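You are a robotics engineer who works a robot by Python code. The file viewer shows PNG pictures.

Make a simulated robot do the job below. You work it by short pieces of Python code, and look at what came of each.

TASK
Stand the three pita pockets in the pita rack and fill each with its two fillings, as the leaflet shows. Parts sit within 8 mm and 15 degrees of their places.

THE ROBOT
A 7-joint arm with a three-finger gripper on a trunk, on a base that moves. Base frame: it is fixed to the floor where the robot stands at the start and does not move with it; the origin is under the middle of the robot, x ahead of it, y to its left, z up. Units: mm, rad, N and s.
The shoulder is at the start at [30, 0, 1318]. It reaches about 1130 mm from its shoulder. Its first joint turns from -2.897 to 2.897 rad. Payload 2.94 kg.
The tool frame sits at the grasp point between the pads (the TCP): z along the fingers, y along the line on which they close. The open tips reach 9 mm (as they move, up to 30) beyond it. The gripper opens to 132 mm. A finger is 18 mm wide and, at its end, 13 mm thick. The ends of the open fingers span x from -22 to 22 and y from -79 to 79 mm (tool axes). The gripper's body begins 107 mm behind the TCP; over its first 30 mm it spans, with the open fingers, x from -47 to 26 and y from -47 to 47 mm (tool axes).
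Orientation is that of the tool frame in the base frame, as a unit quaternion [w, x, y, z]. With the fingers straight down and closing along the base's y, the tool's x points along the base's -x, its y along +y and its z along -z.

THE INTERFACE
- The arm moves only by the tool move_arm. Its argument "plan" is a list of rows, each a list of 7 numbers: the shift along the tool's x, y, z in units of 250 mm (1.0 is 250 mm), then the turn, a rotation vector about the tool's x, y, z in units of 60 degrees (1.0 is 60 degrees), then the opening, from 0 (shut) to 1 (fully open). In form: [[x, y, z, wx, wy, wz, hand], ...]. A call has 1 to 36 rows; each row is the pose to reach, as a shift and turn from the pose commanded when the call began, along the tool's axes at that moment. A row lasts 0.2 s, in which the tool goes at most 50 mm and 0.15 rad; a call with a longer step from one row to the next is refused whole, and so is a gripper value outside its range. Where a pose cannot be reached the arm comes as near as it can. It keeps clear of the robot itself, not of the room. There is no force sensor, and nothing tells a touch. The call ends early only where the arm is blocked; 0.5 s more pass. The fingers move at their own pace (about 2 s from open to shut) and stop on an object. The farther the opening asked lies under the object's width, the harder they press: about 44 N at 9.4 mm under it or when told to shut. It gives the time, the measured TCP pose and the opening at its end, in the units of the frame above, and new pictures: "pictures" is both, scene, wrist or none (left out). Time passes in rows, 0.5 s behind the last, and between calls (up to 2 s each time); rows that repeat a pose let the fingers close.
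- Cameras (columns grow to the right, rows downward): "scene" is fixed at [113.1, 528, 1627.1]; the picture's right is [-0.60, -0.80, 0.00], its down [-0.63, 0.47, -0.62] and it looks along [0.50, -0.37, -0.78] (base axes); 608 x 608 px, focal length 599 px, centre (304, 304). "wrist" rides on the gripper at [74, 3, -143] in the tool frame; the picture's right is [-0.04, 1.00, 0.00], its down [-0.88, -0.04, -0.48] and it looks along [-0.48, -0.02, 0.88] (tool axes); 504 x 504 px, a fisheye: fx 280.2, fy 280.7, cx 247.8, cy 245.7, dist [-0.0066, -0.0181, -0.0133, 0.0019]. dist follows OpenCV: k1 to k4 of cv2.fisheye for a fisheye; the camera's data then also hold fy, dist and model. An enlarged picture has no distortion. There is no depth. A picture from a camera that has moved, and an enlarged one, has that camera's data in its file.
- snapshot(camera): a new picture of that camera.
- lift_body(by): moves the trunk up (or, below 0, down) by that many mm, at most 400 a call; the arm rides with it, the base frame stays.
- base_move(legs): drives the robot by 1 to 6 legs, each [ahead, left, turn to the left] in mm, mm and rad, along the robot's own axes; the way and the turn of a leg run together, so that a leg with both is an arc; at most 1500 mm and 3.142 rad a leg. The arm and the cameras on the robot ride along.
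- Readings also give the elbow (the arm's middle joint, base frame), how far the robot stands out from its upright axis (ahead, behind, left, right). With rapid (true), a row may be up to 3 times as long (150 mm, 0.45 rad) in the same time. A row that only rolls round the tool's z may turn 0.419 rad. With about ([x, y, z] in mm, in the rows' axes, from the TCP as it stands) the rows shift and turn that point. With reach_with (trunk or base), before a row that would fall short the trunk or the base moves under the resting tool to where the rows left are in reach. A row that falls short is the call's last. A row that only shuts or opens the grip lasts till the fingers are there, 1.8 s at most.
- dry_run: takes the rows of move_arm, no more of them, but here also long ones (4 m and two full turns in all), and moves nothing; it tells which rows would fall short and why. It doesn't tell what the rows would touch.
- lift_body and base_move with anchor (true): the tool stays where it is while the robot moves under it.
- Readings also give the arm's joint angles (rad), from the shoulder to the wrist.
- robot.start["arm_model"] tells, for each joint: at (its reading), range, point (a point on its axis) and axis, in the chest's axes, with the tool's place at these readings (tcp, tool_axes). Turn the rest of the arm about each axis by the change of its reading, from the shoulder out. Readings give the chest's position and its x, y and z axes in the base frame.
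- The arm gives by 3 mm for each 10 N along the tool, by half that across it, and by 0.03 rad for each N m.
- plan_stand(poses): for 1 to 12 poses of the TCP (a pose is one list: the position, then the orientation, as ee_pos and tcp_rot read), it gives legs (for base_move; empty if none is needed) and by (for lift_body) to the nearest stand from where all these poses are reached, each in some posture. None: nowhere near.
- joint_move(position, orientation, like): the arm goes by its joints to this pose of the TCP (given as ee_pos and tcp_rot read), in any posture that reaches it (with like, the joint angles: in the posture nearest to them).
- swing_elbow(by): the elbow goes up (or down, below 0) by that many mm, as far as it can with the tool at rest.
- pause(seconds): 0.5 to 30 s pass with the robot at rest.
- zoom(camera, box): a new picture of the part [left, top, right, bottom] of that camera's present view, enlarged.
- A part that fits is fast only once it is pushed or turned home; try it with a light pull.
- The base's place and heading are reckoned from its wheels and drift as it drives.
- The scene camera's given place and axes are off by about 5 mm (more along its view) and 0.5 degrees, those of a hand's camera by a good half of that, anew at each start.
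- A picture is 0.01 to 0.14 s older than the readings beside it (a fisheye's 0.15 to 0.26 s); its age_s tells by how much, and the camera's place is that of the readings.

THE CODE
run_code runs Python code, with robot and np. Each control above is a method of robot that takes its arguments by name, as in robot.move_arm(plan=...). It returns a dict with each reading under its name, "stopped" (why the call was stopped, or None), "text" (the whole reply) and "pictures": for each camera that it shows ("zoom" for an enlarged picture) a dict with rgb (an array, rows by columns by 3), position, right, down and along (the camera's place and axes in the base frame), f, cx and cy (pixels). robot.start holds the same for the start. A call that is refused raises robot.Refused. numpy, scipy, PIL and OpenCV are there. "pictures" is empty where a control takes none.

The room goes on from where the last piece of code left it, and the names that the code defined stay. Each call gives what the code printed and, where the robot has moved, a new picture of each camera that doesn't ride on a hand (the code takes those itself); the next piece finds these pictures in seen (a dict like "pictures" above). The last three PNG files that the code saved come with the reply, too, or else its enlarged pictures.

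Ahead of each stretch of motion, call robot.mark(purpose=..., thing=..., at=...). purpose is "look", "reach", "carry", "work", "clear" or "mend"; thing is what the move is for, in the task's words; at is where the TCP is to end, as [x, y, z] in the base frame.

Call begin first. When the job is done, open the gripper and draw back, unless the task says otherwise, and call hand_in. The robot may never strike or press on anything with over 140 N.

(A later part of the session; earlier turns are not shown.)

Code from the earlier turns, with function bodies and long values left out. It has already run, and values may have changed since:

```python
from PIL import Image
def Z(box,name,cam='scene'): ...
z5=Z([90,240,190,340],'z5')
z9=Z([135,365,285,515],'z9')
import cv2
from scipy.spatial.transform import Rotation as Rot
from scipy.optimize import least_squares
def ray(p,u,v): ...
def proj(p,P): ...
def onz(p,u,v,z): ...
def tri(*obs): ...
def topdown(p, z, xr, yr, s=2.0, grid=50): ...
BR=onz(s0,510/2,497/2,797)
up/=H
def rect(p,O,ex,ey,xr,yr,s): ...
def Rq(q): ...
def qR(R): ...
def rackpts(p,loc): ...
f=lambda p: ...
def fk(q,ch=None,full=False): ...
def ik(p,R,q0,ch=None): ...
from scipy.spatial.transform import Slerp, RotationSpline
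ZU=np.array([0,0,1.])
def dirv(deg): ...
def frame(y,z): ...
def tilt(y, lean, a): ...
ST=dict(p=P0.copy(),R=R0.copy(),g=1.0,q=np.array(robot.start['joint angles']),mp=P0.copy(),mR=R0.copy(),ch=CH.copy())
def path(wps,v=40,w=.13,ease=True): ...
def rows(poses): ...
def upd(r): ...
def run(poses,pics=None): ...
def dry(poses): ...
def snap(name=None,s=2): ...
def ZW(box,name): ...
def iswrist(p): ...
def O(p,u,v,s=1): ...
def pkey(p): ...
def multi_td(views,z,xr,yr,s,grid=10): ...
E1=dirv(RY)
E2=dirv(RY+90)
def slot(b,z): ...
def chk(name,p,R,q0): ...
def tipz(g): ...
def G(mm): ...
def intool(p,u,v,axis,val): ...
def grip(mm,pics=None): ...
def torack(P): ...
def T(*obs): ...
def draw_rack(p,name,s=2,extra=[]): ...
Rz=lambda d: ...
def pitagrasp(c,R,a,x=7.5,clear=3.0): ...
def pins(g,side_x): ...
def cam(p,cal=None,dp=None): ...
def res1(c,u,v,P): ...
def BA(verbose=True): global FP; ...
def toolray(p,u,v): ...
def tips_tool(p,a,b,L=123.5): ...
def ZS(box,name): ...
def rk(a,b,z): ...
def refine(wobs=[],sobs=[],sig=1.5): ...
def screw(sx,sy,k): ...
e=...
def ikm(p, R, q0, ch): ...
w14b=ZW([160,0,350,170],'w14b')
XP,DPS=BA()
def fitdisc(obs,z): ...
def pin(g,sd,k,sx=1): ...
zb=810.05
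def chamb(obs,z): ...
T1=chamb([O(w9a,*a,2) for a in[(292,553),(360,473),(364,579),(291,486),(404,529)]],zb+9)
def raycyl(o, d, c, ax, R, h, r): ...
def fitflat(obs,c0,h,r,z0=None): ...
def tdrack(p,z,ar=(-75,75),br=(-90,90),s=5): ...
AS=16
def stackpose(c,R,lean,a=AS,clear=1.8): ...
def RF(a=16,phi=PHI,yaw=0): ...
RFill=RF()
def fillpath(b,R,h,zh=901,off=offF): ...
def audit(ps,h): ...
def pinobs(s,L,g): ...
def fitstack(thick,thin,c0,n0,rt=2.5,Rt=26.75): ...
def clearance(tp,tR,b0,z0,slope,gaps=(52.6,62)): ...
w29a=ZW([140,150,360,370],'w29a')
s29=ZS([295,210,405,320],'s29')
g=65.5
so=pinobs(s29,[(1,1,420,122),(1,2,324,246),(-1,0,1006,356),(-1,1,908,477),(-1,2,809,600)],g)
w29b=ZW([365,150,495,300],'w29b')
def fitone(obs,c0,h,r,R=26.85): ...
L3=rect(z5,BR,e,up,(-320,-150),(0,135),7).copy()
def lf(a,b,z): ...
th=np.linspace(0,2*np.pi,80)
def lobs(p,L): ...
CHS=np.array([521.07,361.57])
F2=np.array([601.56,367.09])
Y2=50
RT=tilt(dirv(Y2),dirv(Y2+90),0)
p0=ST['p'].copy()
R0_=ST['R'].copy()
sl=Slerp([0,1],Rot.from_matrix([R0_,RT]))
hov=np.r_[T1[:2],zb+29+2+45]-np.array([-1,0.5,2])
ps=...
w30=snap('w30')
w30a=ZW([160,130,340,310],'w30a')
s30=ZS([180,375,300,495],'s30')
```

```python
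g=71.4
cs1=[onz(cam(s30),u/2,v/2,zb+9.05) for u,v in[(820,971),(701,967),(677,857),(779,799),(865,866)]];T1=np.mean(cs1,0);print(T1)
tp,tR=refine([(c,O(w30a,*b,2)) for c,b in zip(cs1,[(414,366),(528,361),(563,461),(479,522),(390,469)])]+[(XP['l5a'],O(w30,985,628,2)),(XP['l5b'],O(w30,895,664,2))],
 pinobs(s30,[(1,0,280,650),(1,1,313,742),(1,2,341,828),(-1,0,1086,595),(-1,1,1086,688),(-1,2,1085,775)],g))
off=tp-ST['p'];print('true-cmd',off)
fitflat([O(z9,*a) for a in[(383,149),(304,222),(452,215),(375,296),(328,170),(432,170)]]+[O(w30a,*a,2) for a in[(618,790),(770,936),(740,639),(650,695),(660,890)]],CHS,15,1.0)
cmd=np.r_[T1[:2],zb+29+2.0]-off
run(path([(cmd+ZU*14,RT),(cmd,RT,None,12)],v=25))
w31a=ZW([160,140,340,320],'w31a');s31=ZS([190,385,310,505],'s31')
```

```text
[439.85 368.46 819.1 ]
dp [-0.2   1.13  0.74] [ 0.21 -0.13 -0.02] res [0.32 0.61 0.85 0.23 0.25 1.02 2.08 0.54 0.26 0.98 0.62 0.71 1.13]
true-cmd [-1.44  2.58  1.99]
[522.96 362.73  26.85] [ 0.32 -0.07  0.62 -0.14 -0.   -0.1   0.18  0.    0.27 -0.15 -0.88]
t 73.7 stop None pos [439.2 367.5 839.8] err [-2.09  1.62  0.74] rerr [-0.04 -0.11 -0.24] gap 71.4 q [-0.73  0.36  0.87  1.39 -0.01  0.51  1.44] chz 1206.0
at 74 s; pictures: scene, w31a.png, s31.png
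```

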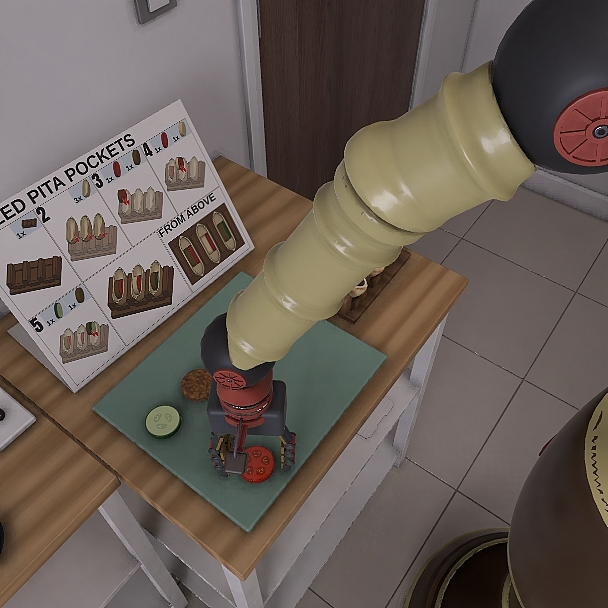

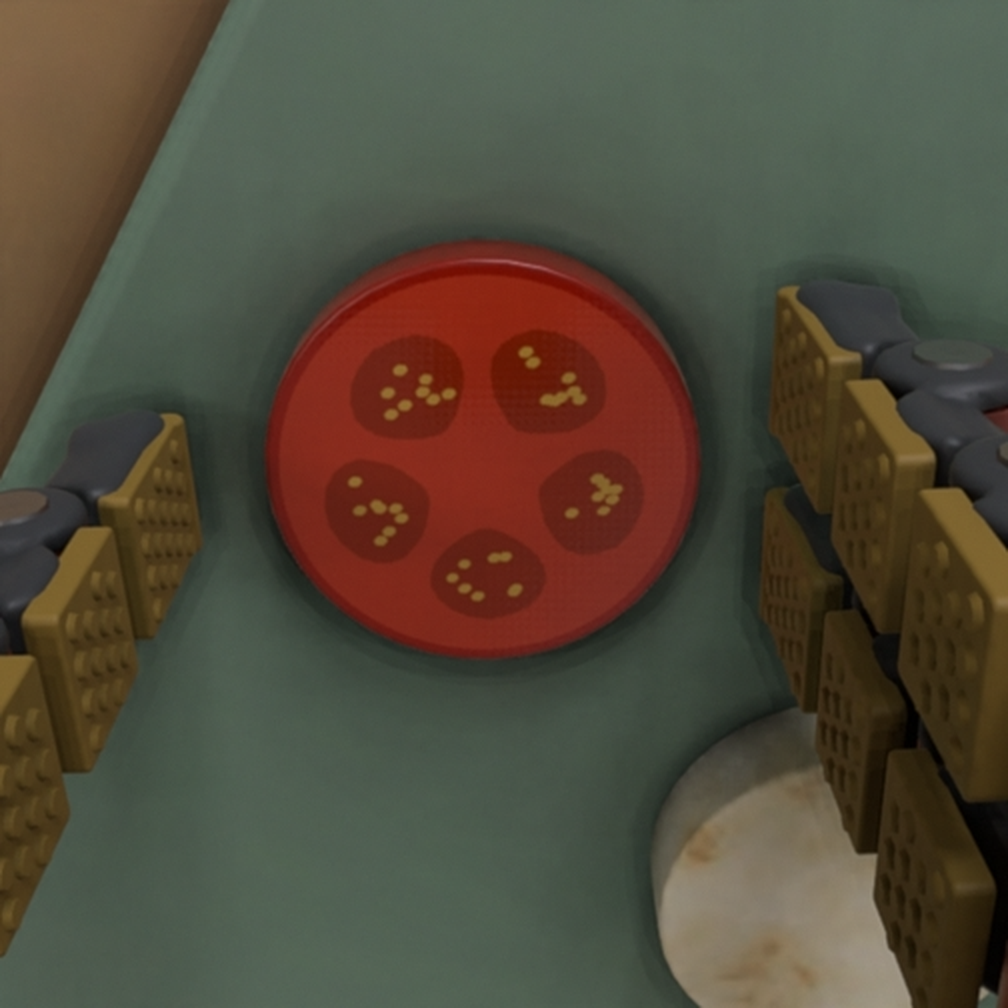

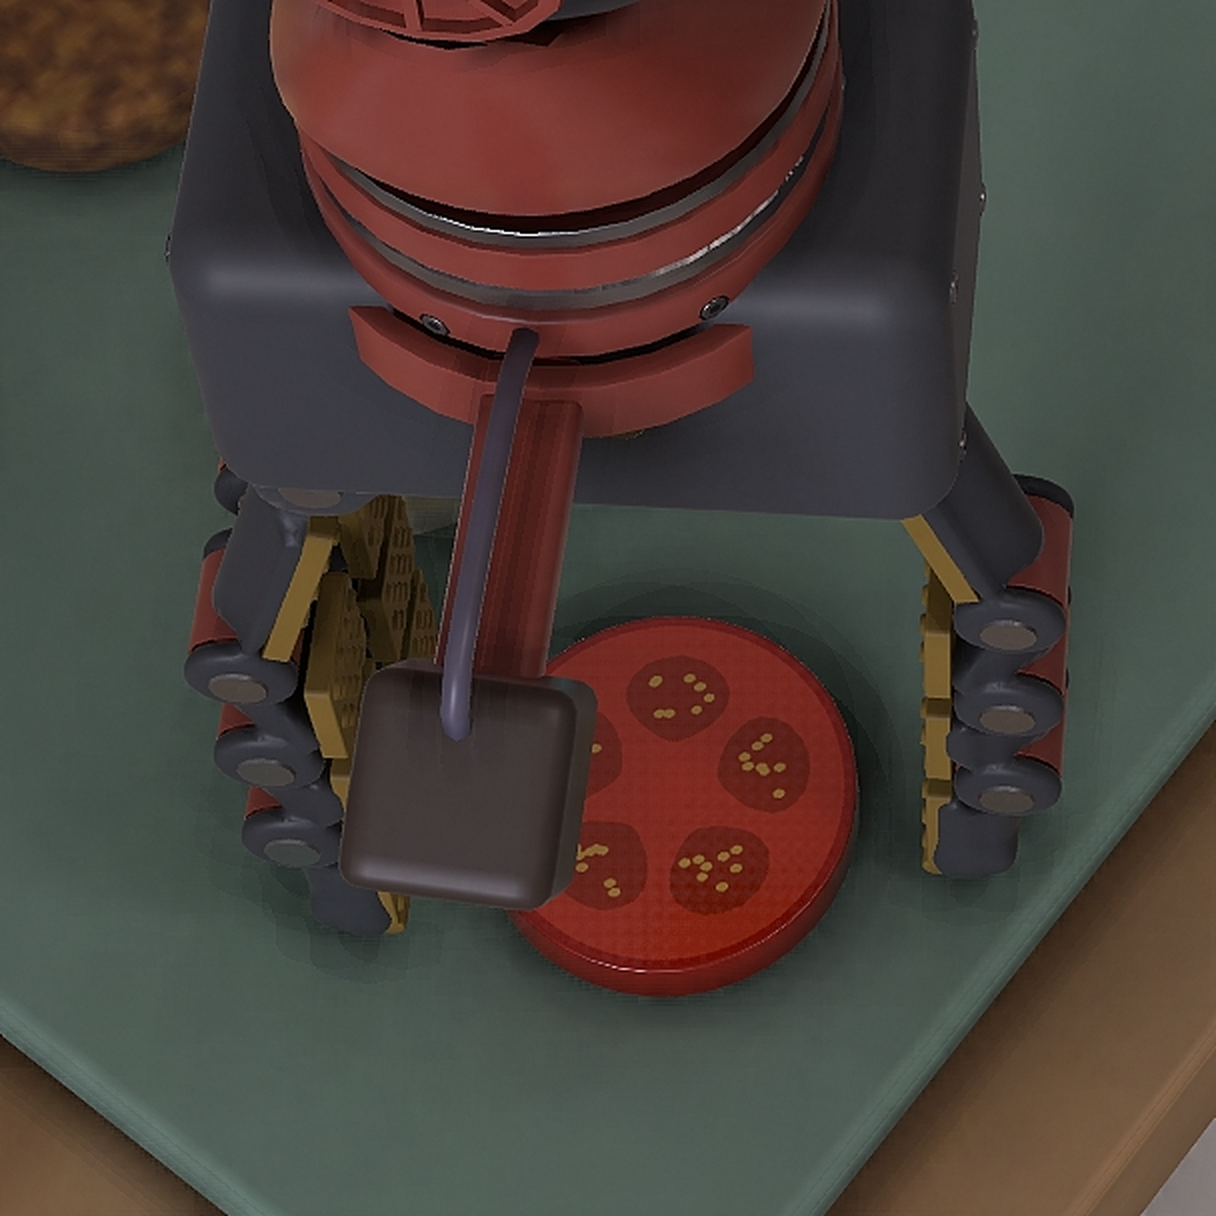

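```python
tp,tR=refine([(c,O(w31a,*b,2)) for c,b in zip(cs1,[(408,387),(548,381),(591,502),(488,574),(377,511)])],
 pinobs(s31,[(1,0,238,687),(1,1,267,772),(1,2,293,852),(-1,0,1009,635),(-1,1,1008,719),(-1,2,1007,800)],g))
off=tp-ST['p'];hT=tR.T@(T1-tp);print('true-cmd',off,'tomato top in tool',hT)
CHS=np.array([522.8,362.6])
grip(48)
w32a=ZW([160,140,340,320],'w32a')
```

```text
dp [ 1.14 -0.52  1.85] [-0.06 -0.38  0.06] res [0.95 0.66 1.55 1.18 0.97 0.82 1.   1.36 1.03 1.08 1.74]
true-cmd [-0.95  1.1   2.59] tomato top in tool [ 1.51  0.72 22.54]
t 74.9 stop None pos [439.6 367.6 840.1] err [-1.69  1.72  1.04] rerr [-0.15 -0.07 -0.24] gap 52.7 q [-0.73  0.36  0.87  1.39 -0.01  0.51  1.44] chz 1206.0
at 75 s; pictures: scene, w32a.png
```

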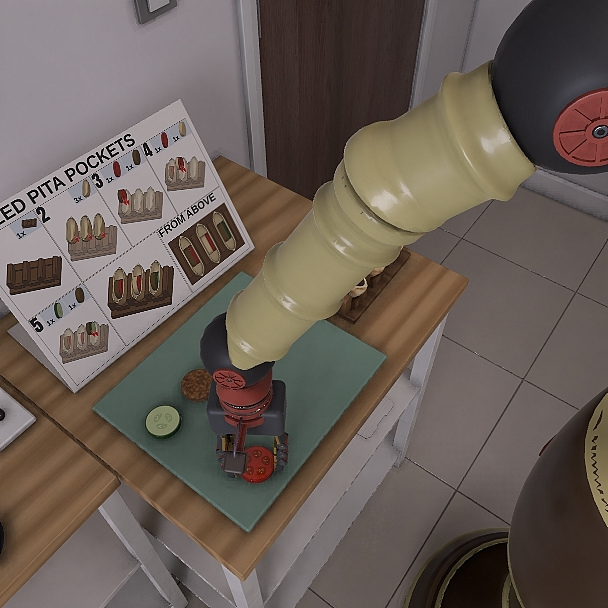

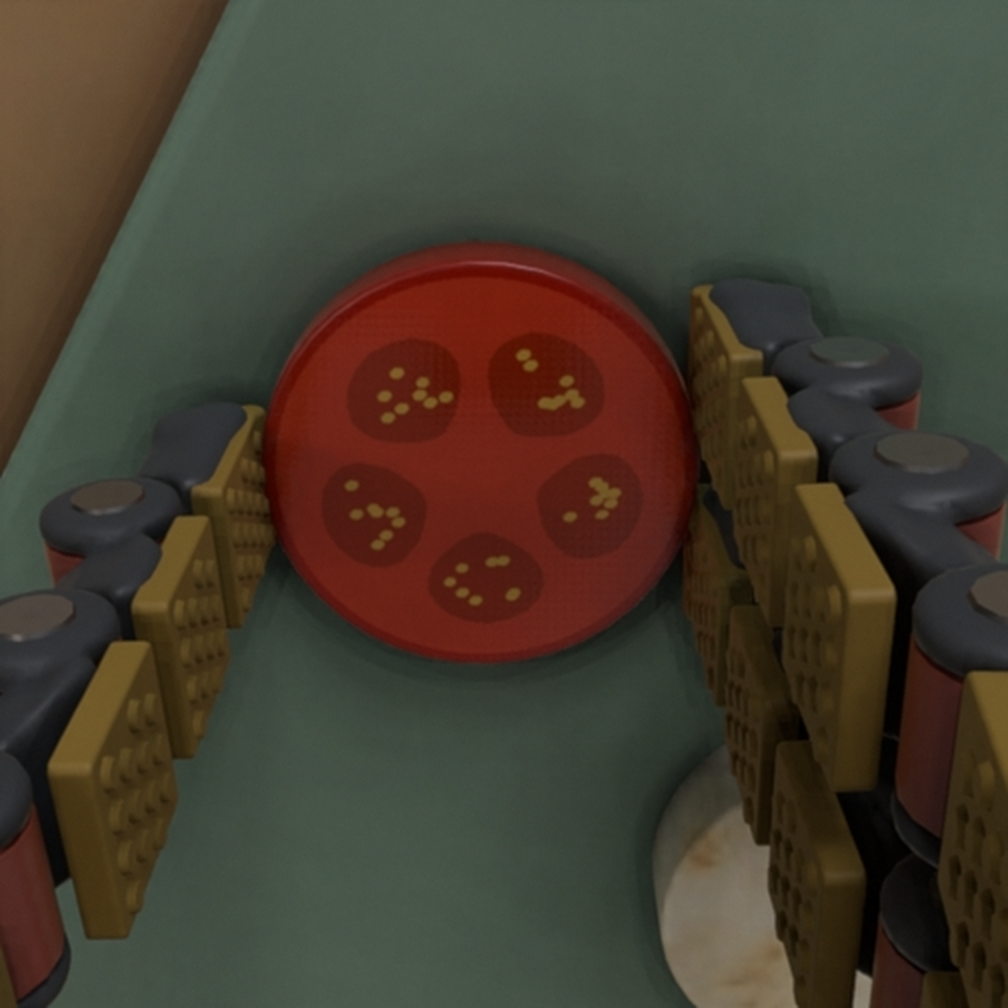

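```python
LEAN=dirv(Y2+90)
cur=T1+RT@np.array([-0.4,-0.4,0])
p0=ST['p'].copy();cmd=p0+np.r_[CHS-cur[:2],15.9]+LEAN*1.5
robot.mark(purpose='carry',thing='tomato slice',at=list(map(float,cmd+off)))
run(path([(p0+ZU*24+(cmd-p0)*[.06,.06,0],RT,None,22),((p0+cmd)/2*[1,1,0]+ZU*(p0[2]+34),RT),(cmd+ZU*12,RT),(cmd,RT,None,10)],v=32))
w33=snap('w33');w33a=ZW([160,140,340,320],'w33a');s33=ZS([165,340,285,460],'s33')
```

```text
t 77.3 stop None pos [519.6 362.8 857.7] err [-3.44  1.25  2.74] rerr [-0.04 -0.11 -0.24] gap 52.7 q [-0.64  0.46  0.79  1.26 -0.01  0.62  1.34] chz 1206.5
at 77 s; pictures: scene, w33.png, w33a.png, s33.png
```

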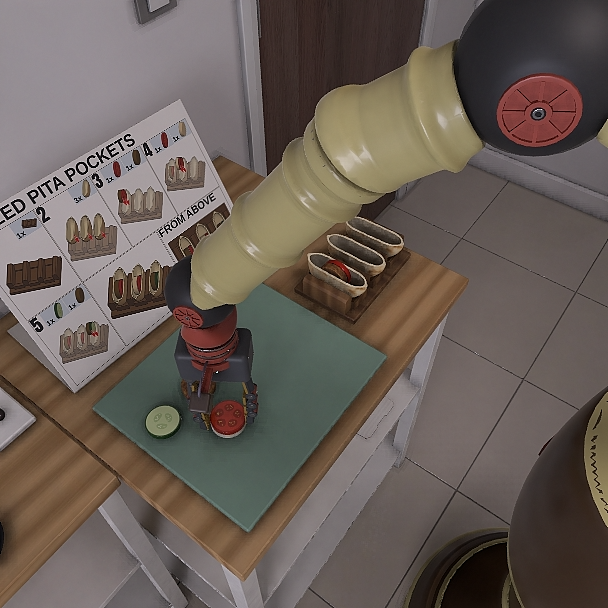

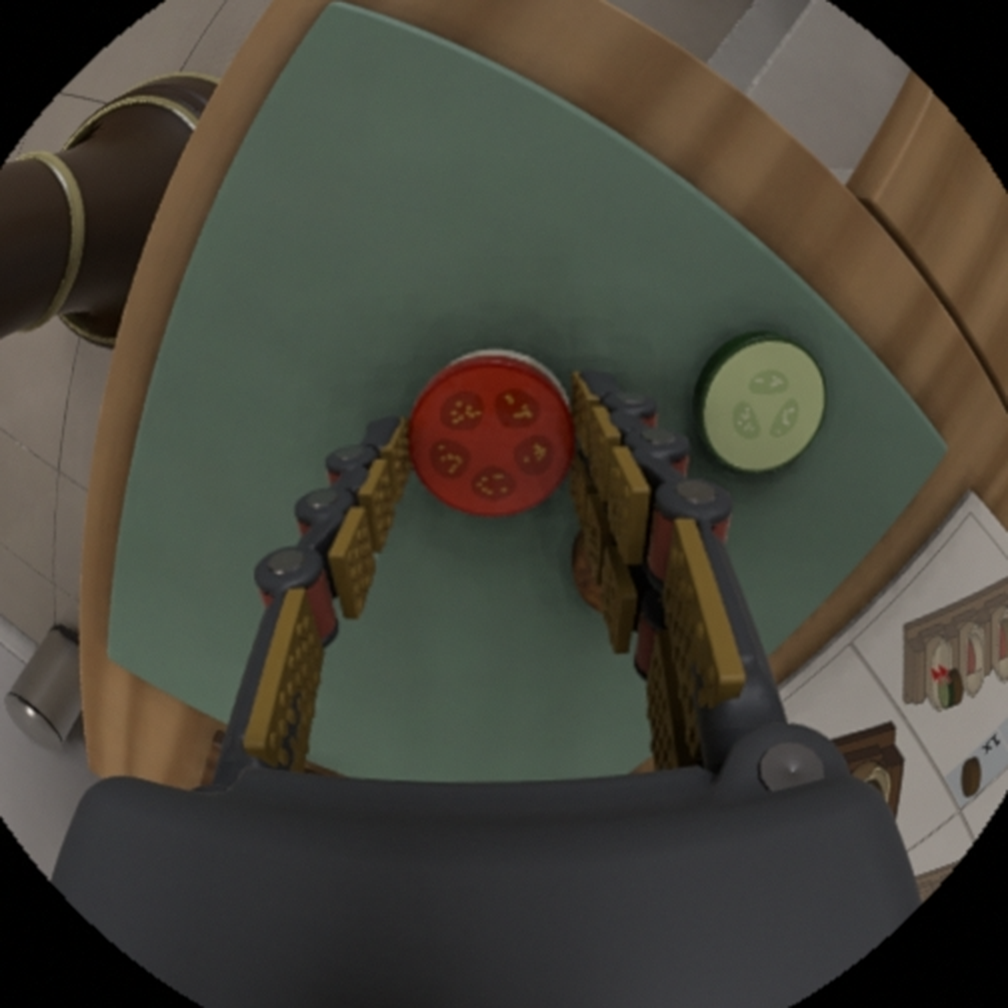

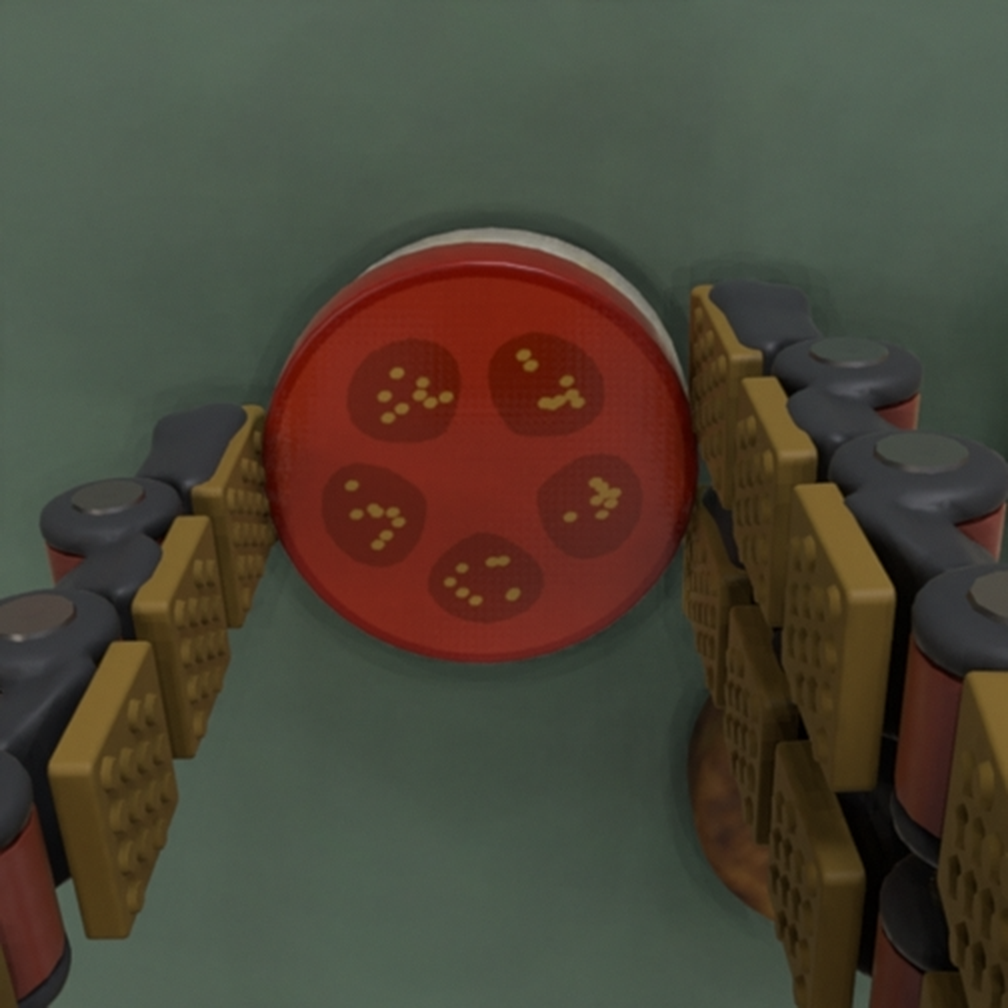

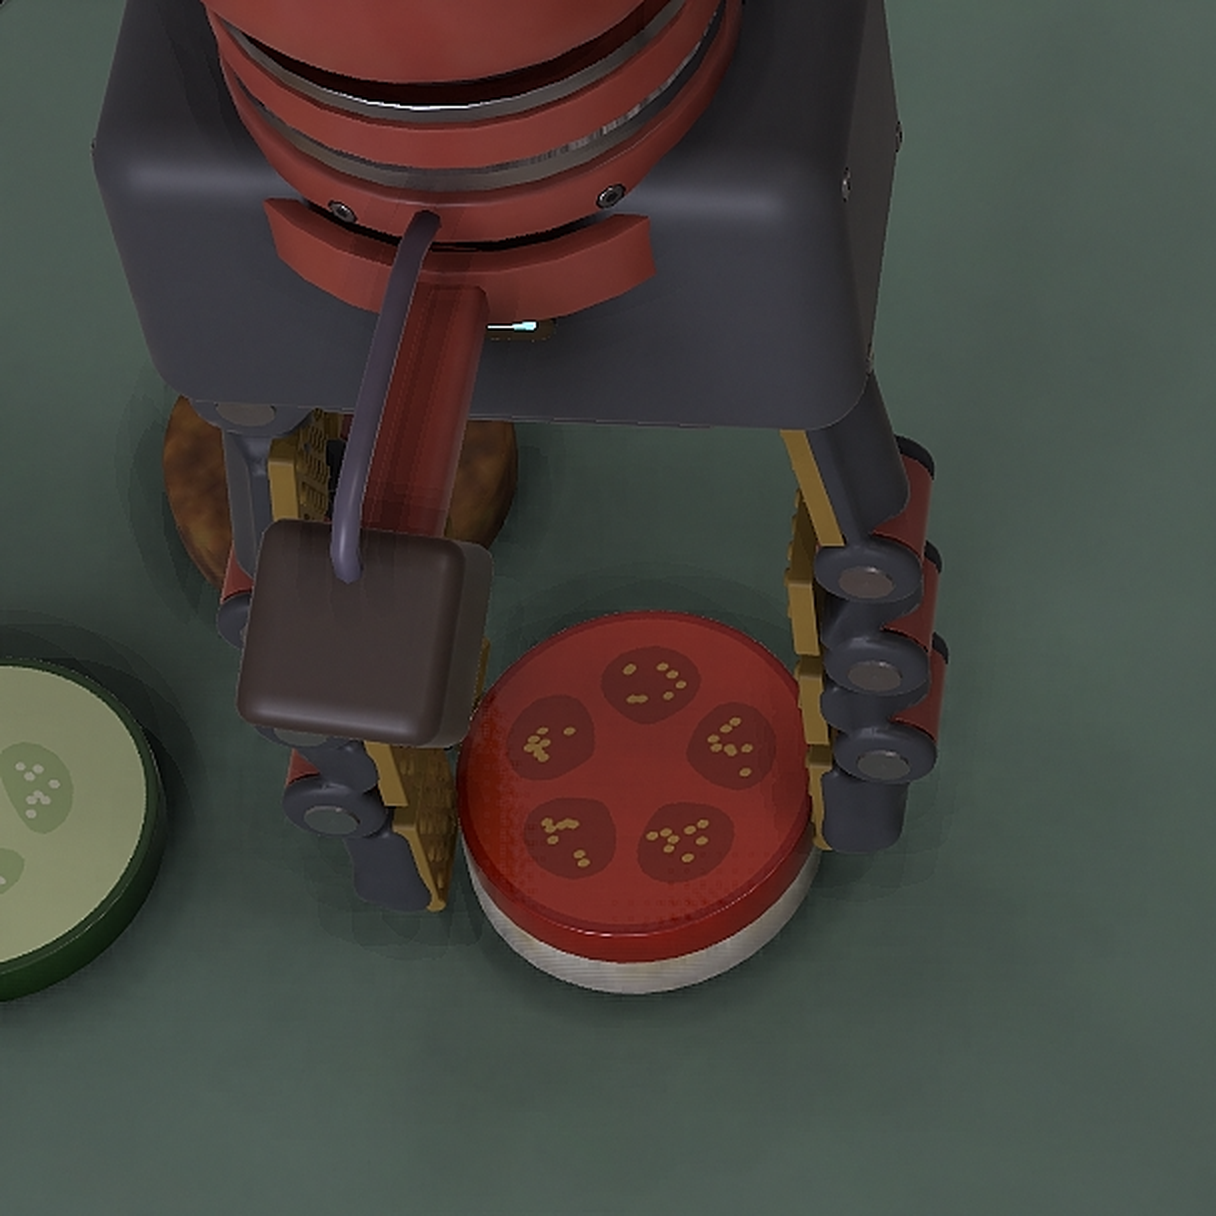

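```python
g=52.7
cuS=[onz(cam(z9),u,v,zb+9.8) for u,v in[(109,248),(136,213),(93,214)]]
tp,tR=refine([(XP['cuA'],O(w33,769,382,2)),(XP['cuB'],O(w33,746,420,2)),(XP['cuC'],O(w33,784,418,2)),(XP['l5b'],O(w33,904,625,2)),(XP['l3a'],O(w33,893,722,2)),(XP['lx'],O(w33,852,645,2))],
 pinobs(s33,[(1,2,331,820),(-1,0,866,581),(-1,1,875,677),(-1,2,883,765)],g))
off=tp-ST['p'];print('true-cmd',off)
c3=np.array([T(O(s33,*a,2),O(w33a,*b,2))[0] for a,b in zip([(685,842),(570,838),(551,737),(651,684),(731,745)],[(404,390),(546,384),(589,506),(486,577),(374,514)])]);ct=c3.mean(0);print(ct,c3[:,2])
x=fitflat([O(z9,*a) for a in[(383,149),(304,222),(452,215),(375,296),(328,170),(432,170)]]+[O(w33a,*a,2) for a in[(490,228),(400,250),(600,262),(660,325)]],CHS,15,1.0)
d=ct-np.r_[x[:2],0];print('offset lean,y',d@LEAN,d@dirv(Y2))
```

```text
dp [ 1.14 -0.04  0.09] [ 0.13 -0.07 -0.01] res [1.28 1.74 1.86 1.25 0.73 2.09 0.81 0.14 0.76 0.74]
true-cmd [-2.31  1.21  2.83]
[520.29 363.26 834.02] [834.31 834.32 835.06 832.12 834.28]
[522.81 362.56  27.01] [ 0.2  -0.    0.25 -0.29  0.02 -0.4   0.26  0.01  0.03 -0.11]
offset lean,y 2.3810771004140965 -1.0856017793744885
at 77 s; pictures: none, as the robot has not moved
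```

```python
robot.mark(purpose='clear',thing='tomato slice',at=list(map(float,ST['p'])))
grip(68)
RS=tilt(dirv(Y2),LEAN,AS)
tgt=stackpose(CHS-dirv(Y2)[:2]*.4,RS,LEAN)
robot.mark(purpose='reach',thing='cheese and tomato slice',at=list(map(float,tgt)))
cmd=tgt-np.array([-2.2,1.3,2.7])
run(path([(cmd+ZU*4,Slerp([0,1],Rot.from_matrix([ST['R'],RS]))(.85).as_matrix()),(cmd,RS,None,8)],v=15))
w34a=ZW([160,140,340,320],'w34a');s34=ZS([155,360,275,480],'s34');w34=snap('w34')
```

```text
t 78.3 stop None pos [520.1 361.8 856.3] err [-2.94  0.25  1.34] rerr [-0.15 -0.07 -0.24] gap 68.0 q [-0.64  0.47  0.78  1.26 -0.01  0.63  1.34] chz 1206.5
t 79.5 stop None pos [517.8 367.7 844.2] err [-1.36  2.02  1.11] rerr [-0.05 -0.02 -0.06] gap 68.0 q [-0.76  0.46  0.85  1.24 -0.49  0.62  1.87] chz 1206.9
at 79 s; pictures: scene, w34a.png, s34.png, w34.png
```

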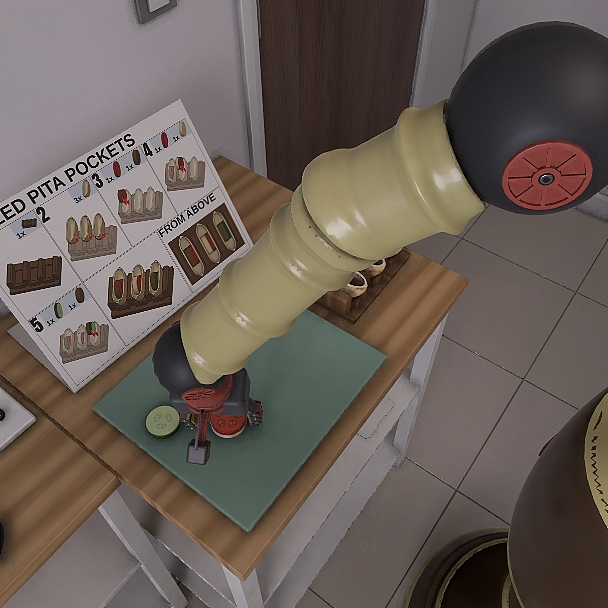

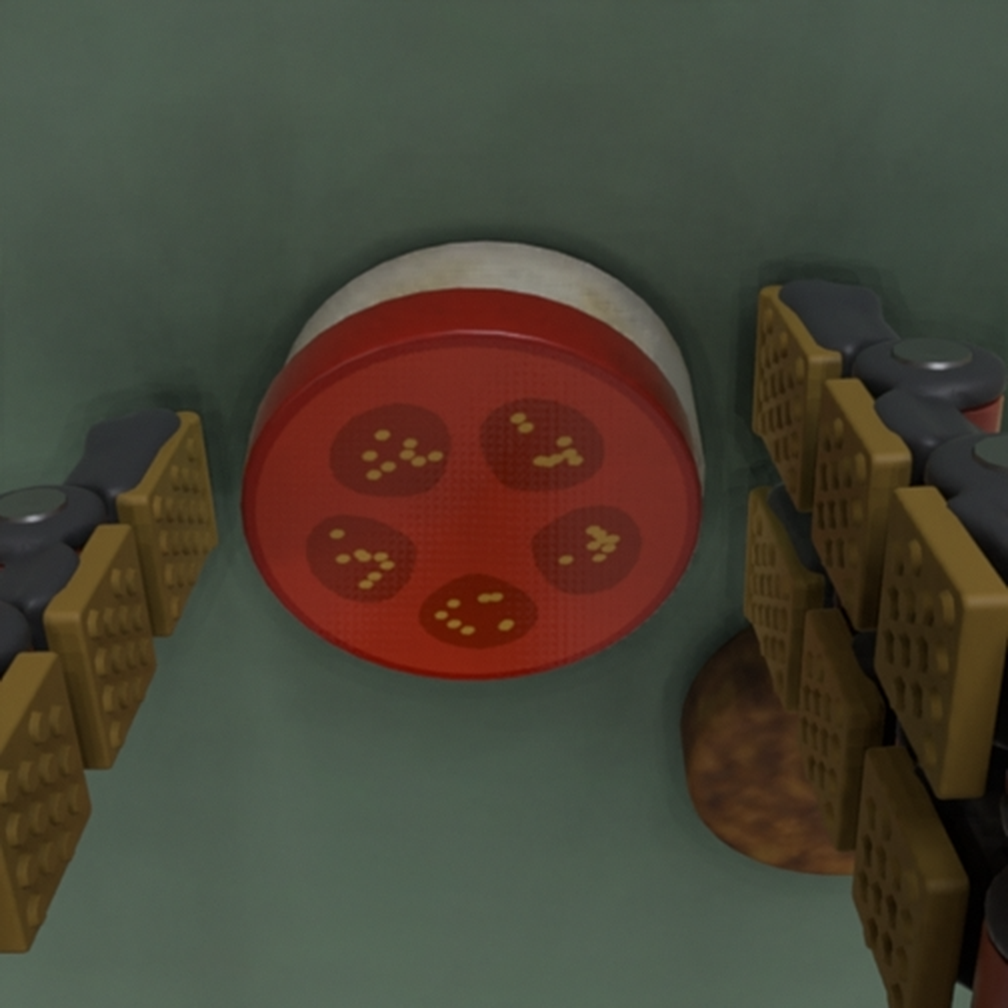

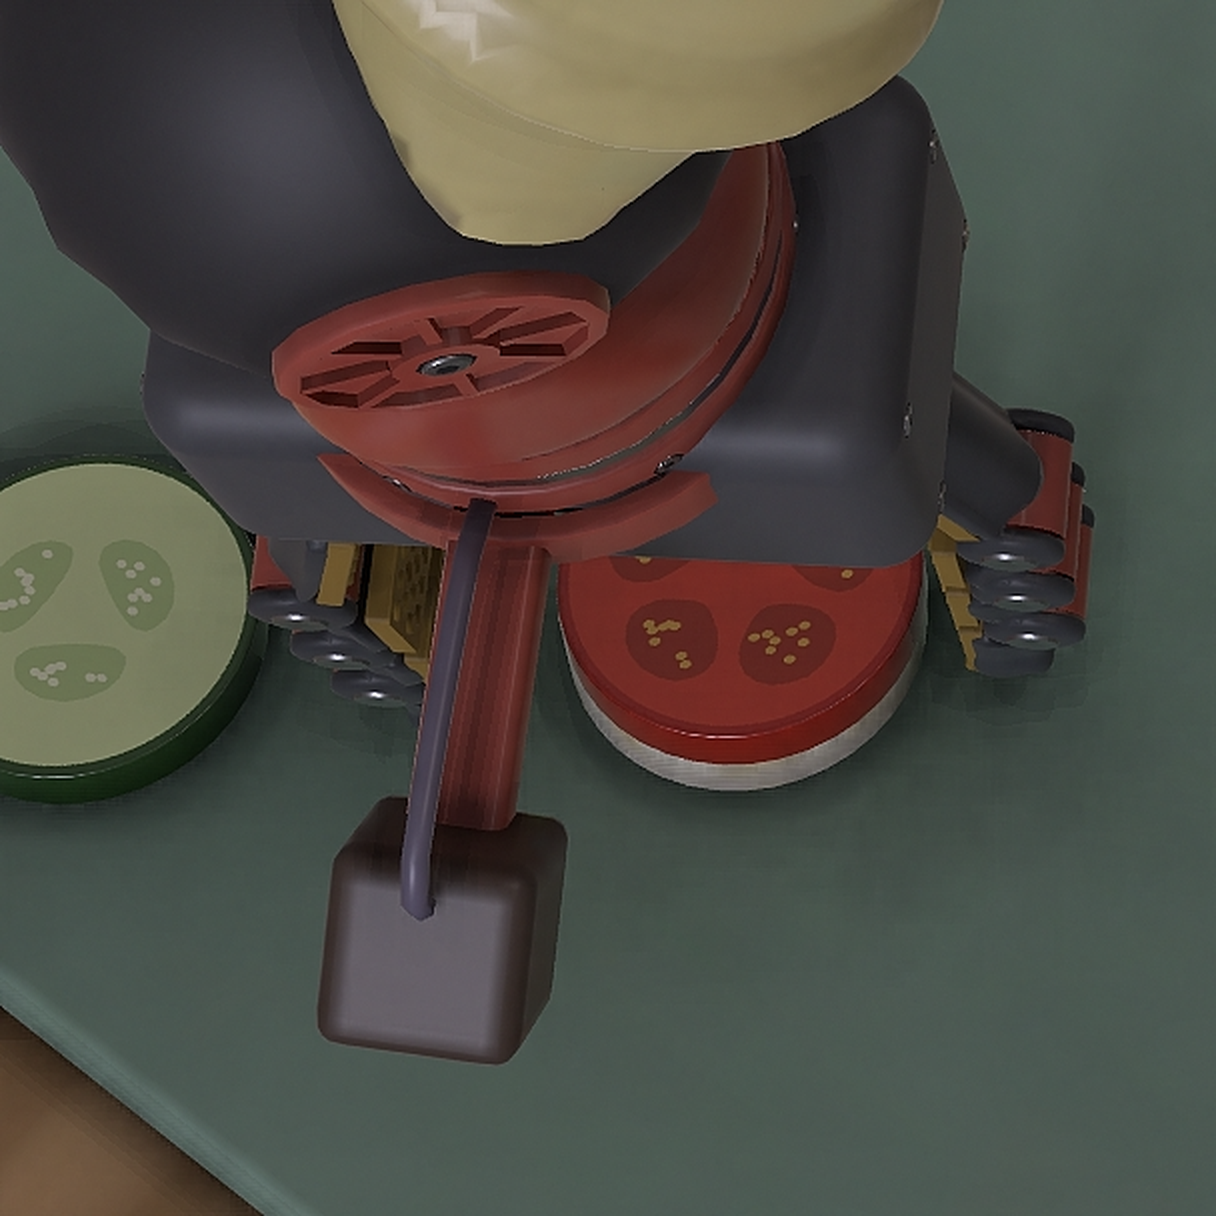

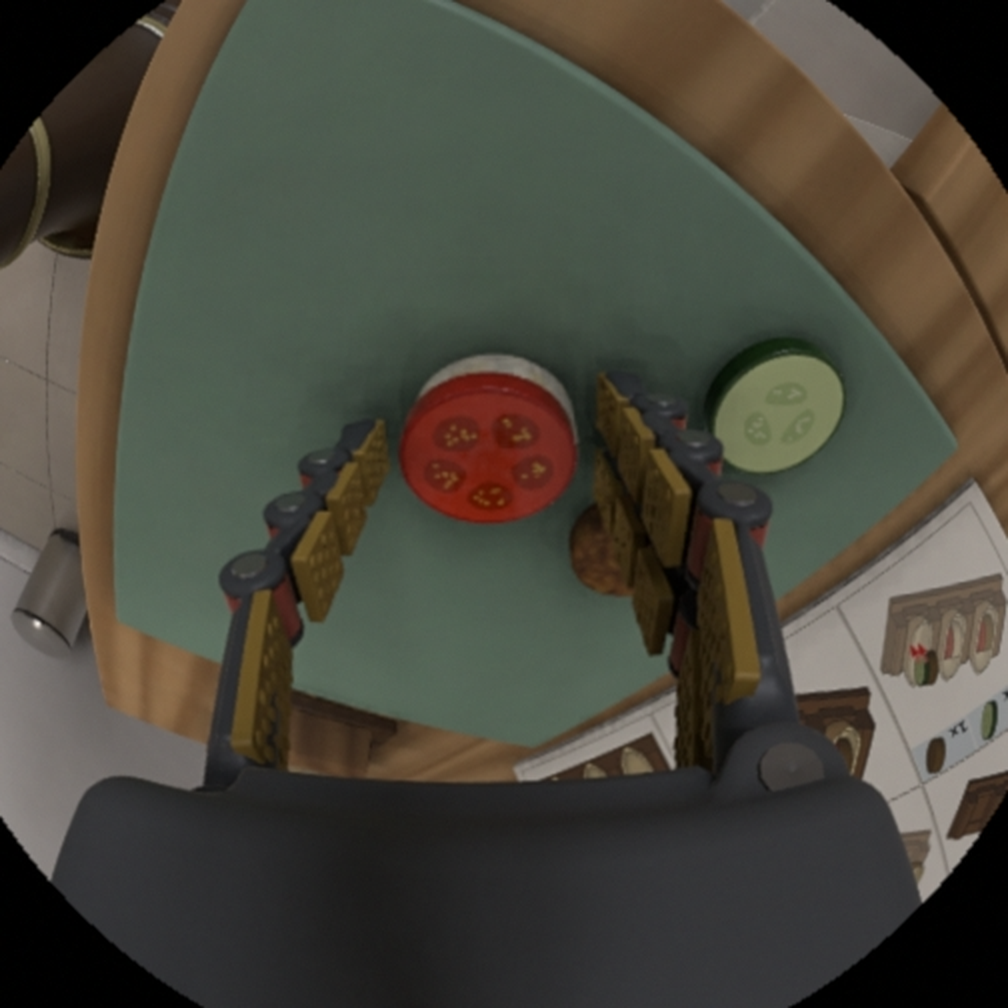

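```python
grip(44.5)
robot.mark(purpose='carry',thing='cheese and tomato slice',at=list(map(float,slot(-24,888))))
run(path([(ST['p']+np.array([4,-10,45]),ST['R'])],v=22))
w35a=ZW([160,140,340,320],'w35a');s35=ZS([160,340,280,460],'s35')
```

```text
t 80.6 stop None pos [516.9 367.7 845.3] err [-2.26  2.02  2.21] rerr [-0.05 -0.02 -0.06] gap 52.7 q [-0.77  0.46  0.85  1.24 -0.49  0.62  1.87] chz 1206.9
t 81.8 stop None pos [520.2 356.6 889.4] err [-2.96  0.92  1.31] rerr [-0.05 -0.02 -0.06] gap 52.7 q [-0.75  0.38  0.83  1.29 -0.46  0.66  1.82] chz 1206.9
at 82 s; pictures: scene, w35a.png, s35.png
```

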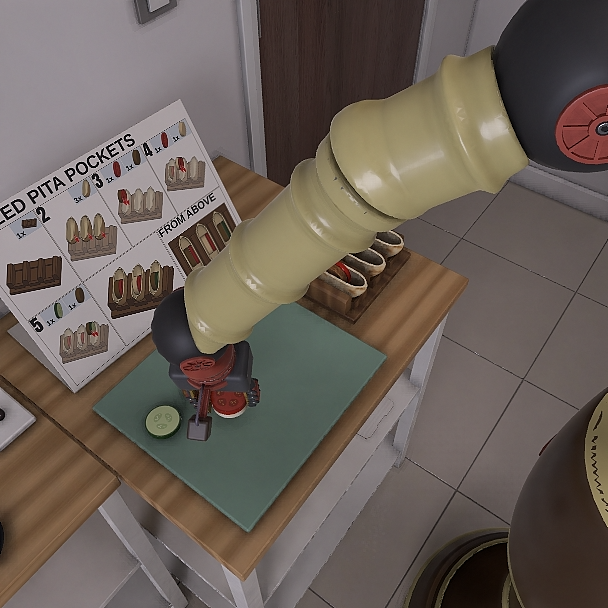

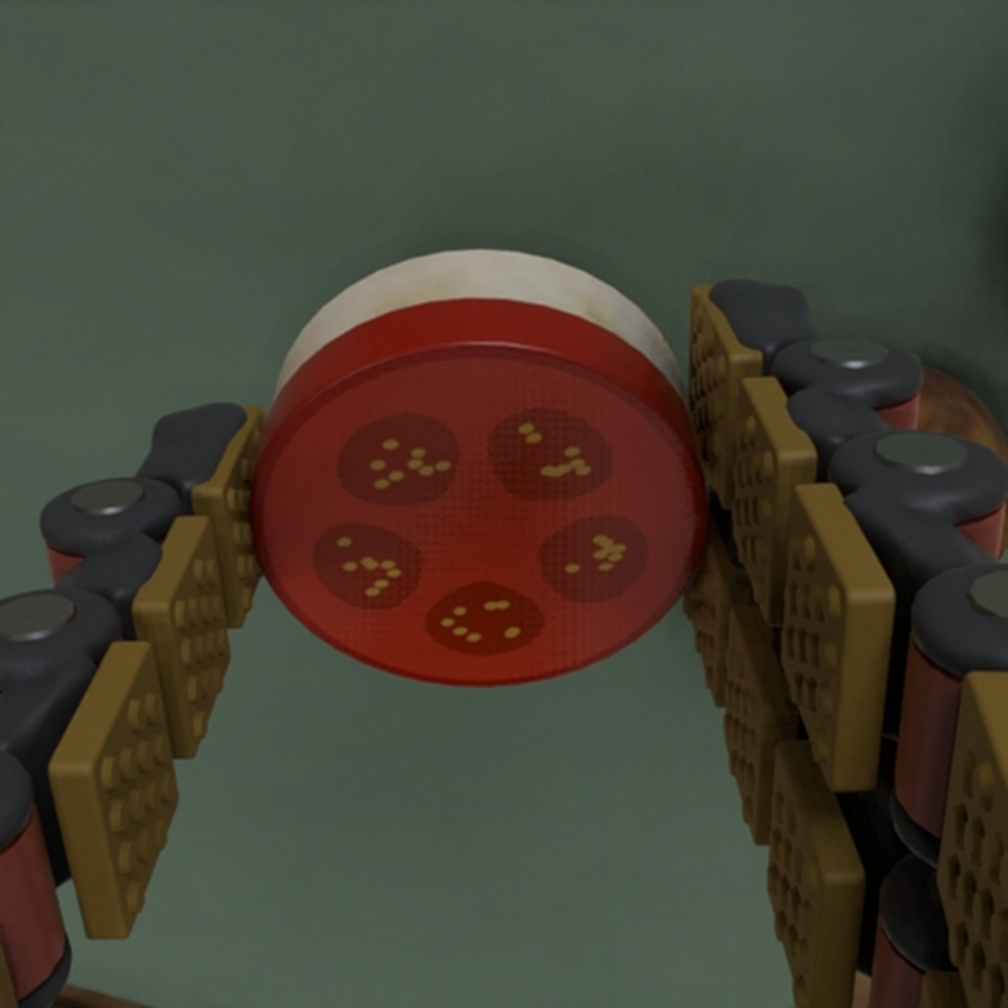

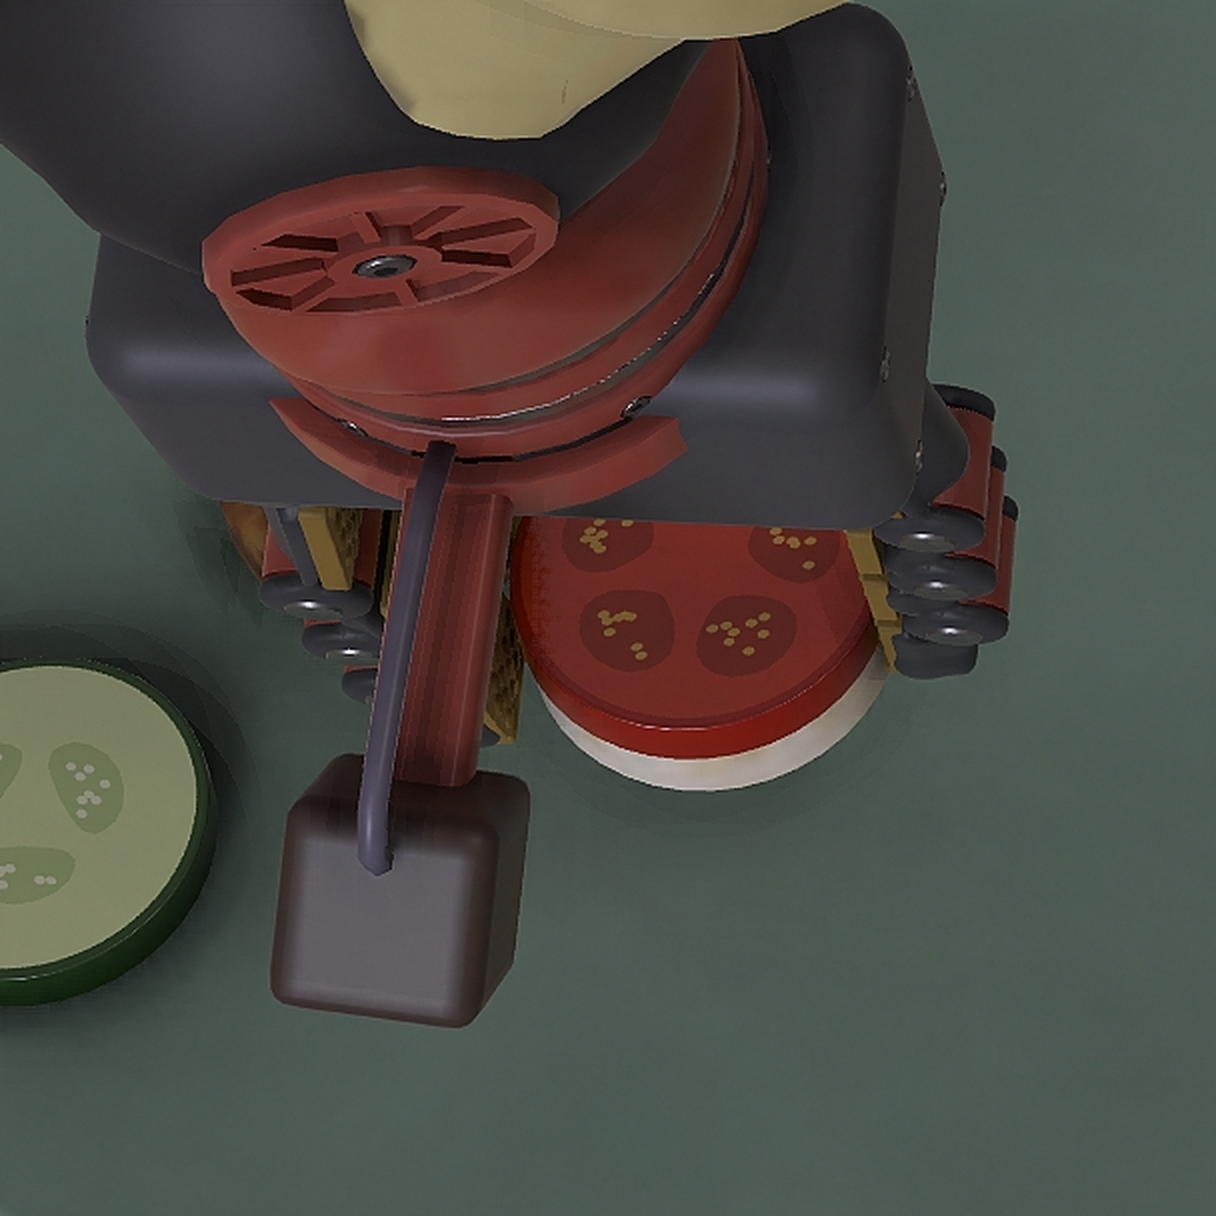

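```python
hS=np.array([0.0,0,24.9])
offF=np.array([-1.4,0.7,1.2])+E1*3.5
ps=fillpath(-0.2,RFill,hS,zh=902,off=offF)
dry(ps+[(ps[-1][0]-ZU*21,RFill,ST['g'])]);audit(ps,hS)
```

```text
16 every row is in reach
[-10.26 351.13 871.02] [-0.69  0.27  1.03  1.14 -0.34  0.67  1.67] 0.0 body [ -31.74  321.68 1026.74] fing [ 24.45 346.28 872.38]
[ -8.1  314.72 891.81] [-0.51  0.44  0.55  1.56  0.09  0.51  1.2 ] 0.0 body [ -24.61  249.7  1036.99] fing [ 26.32 308.24 890.13]
[ -6.47 270.36 906.9 ] [-0.31  0.48  0.46  1.61  0.54  0.61  0.7 ] 0.0 body [ -20.34  173.16 1033.15] fing [ 27.46 263.04 901.9 ]
[ -5.06 219.33 917.31] [-0.12  0.62  0.3   1.65  0.77  0.82  0.41] 0.0 body [ -18.81   95.36 1017.42] fing [ 28.19 212.02 908.91]
[ -3.63 162.97 923.96] [0.06 0.78 0.21 1.58 0.85 1.09 0.3 ] 0.0 body [-19.77  19.29 992.33] fing [ 28.8  156.5  912.31]
[ -2.68  86.49 924.54] [0.23 0.99 0.12 1.42 0.86 1.38 0.28] 0.0 body [-23.53 -68.53 957.9 ] fing [ 28.86  81.64 910.  ]
[ -2.49  11.7  916.5 ] [0.35 1.25 0.04 1.18 0.9  1.67 0.35] 0.0 body [ -30.07 -145.81  913.54] fing [ 28.12   9.14 899.59]
[ -2.38  -1.29 900.8 ] [0.37 1.32 0.03 1.1  0.91 1.72 0.37] 0.0 body [ -31.25 -158.34  891.79] fing [ 28.08  -3.41 883.55]
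[ -2.38  -1.29 900.8 ] [0.37 1.32 0.03 1.1  0.91 1.72 0.37] 0.0 body [ -31.25 -158.34  891.79] fing [ 28.08  -3.41 883.55]
at 82 s; pictures: scene
```

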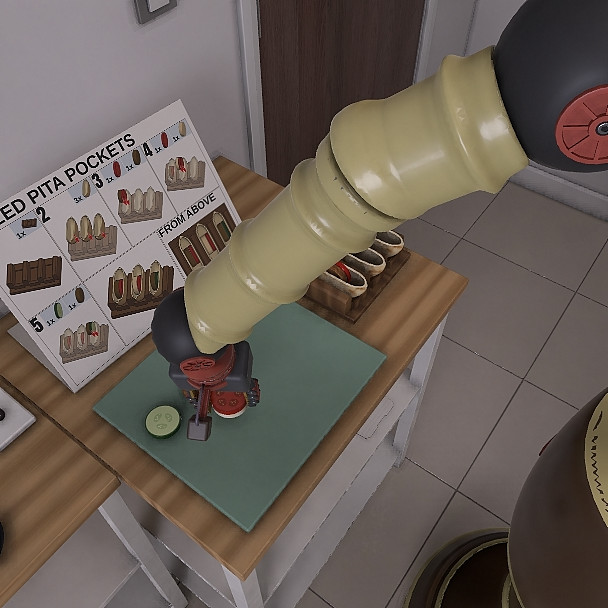

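```python
run(ps)
w36a=ZW([140,150,360,370],'w36a');s36=ZS([300,195,410,305],'s36');w36b=ZW([350,150,480,300],'w36b')
```

```text
t 86.0 stop None pos [650.1 -12.5 910.5] err [-1.09  1.    2.94] rerr [-0.17 -0.15  0.05] gap 52.7 q [0.36 1.07 0.55 0.78 0.92 1.75 0.41] chz 1207.5
at 86 s; pictures: scene, w36a.png, s36.png, w36b.png
```

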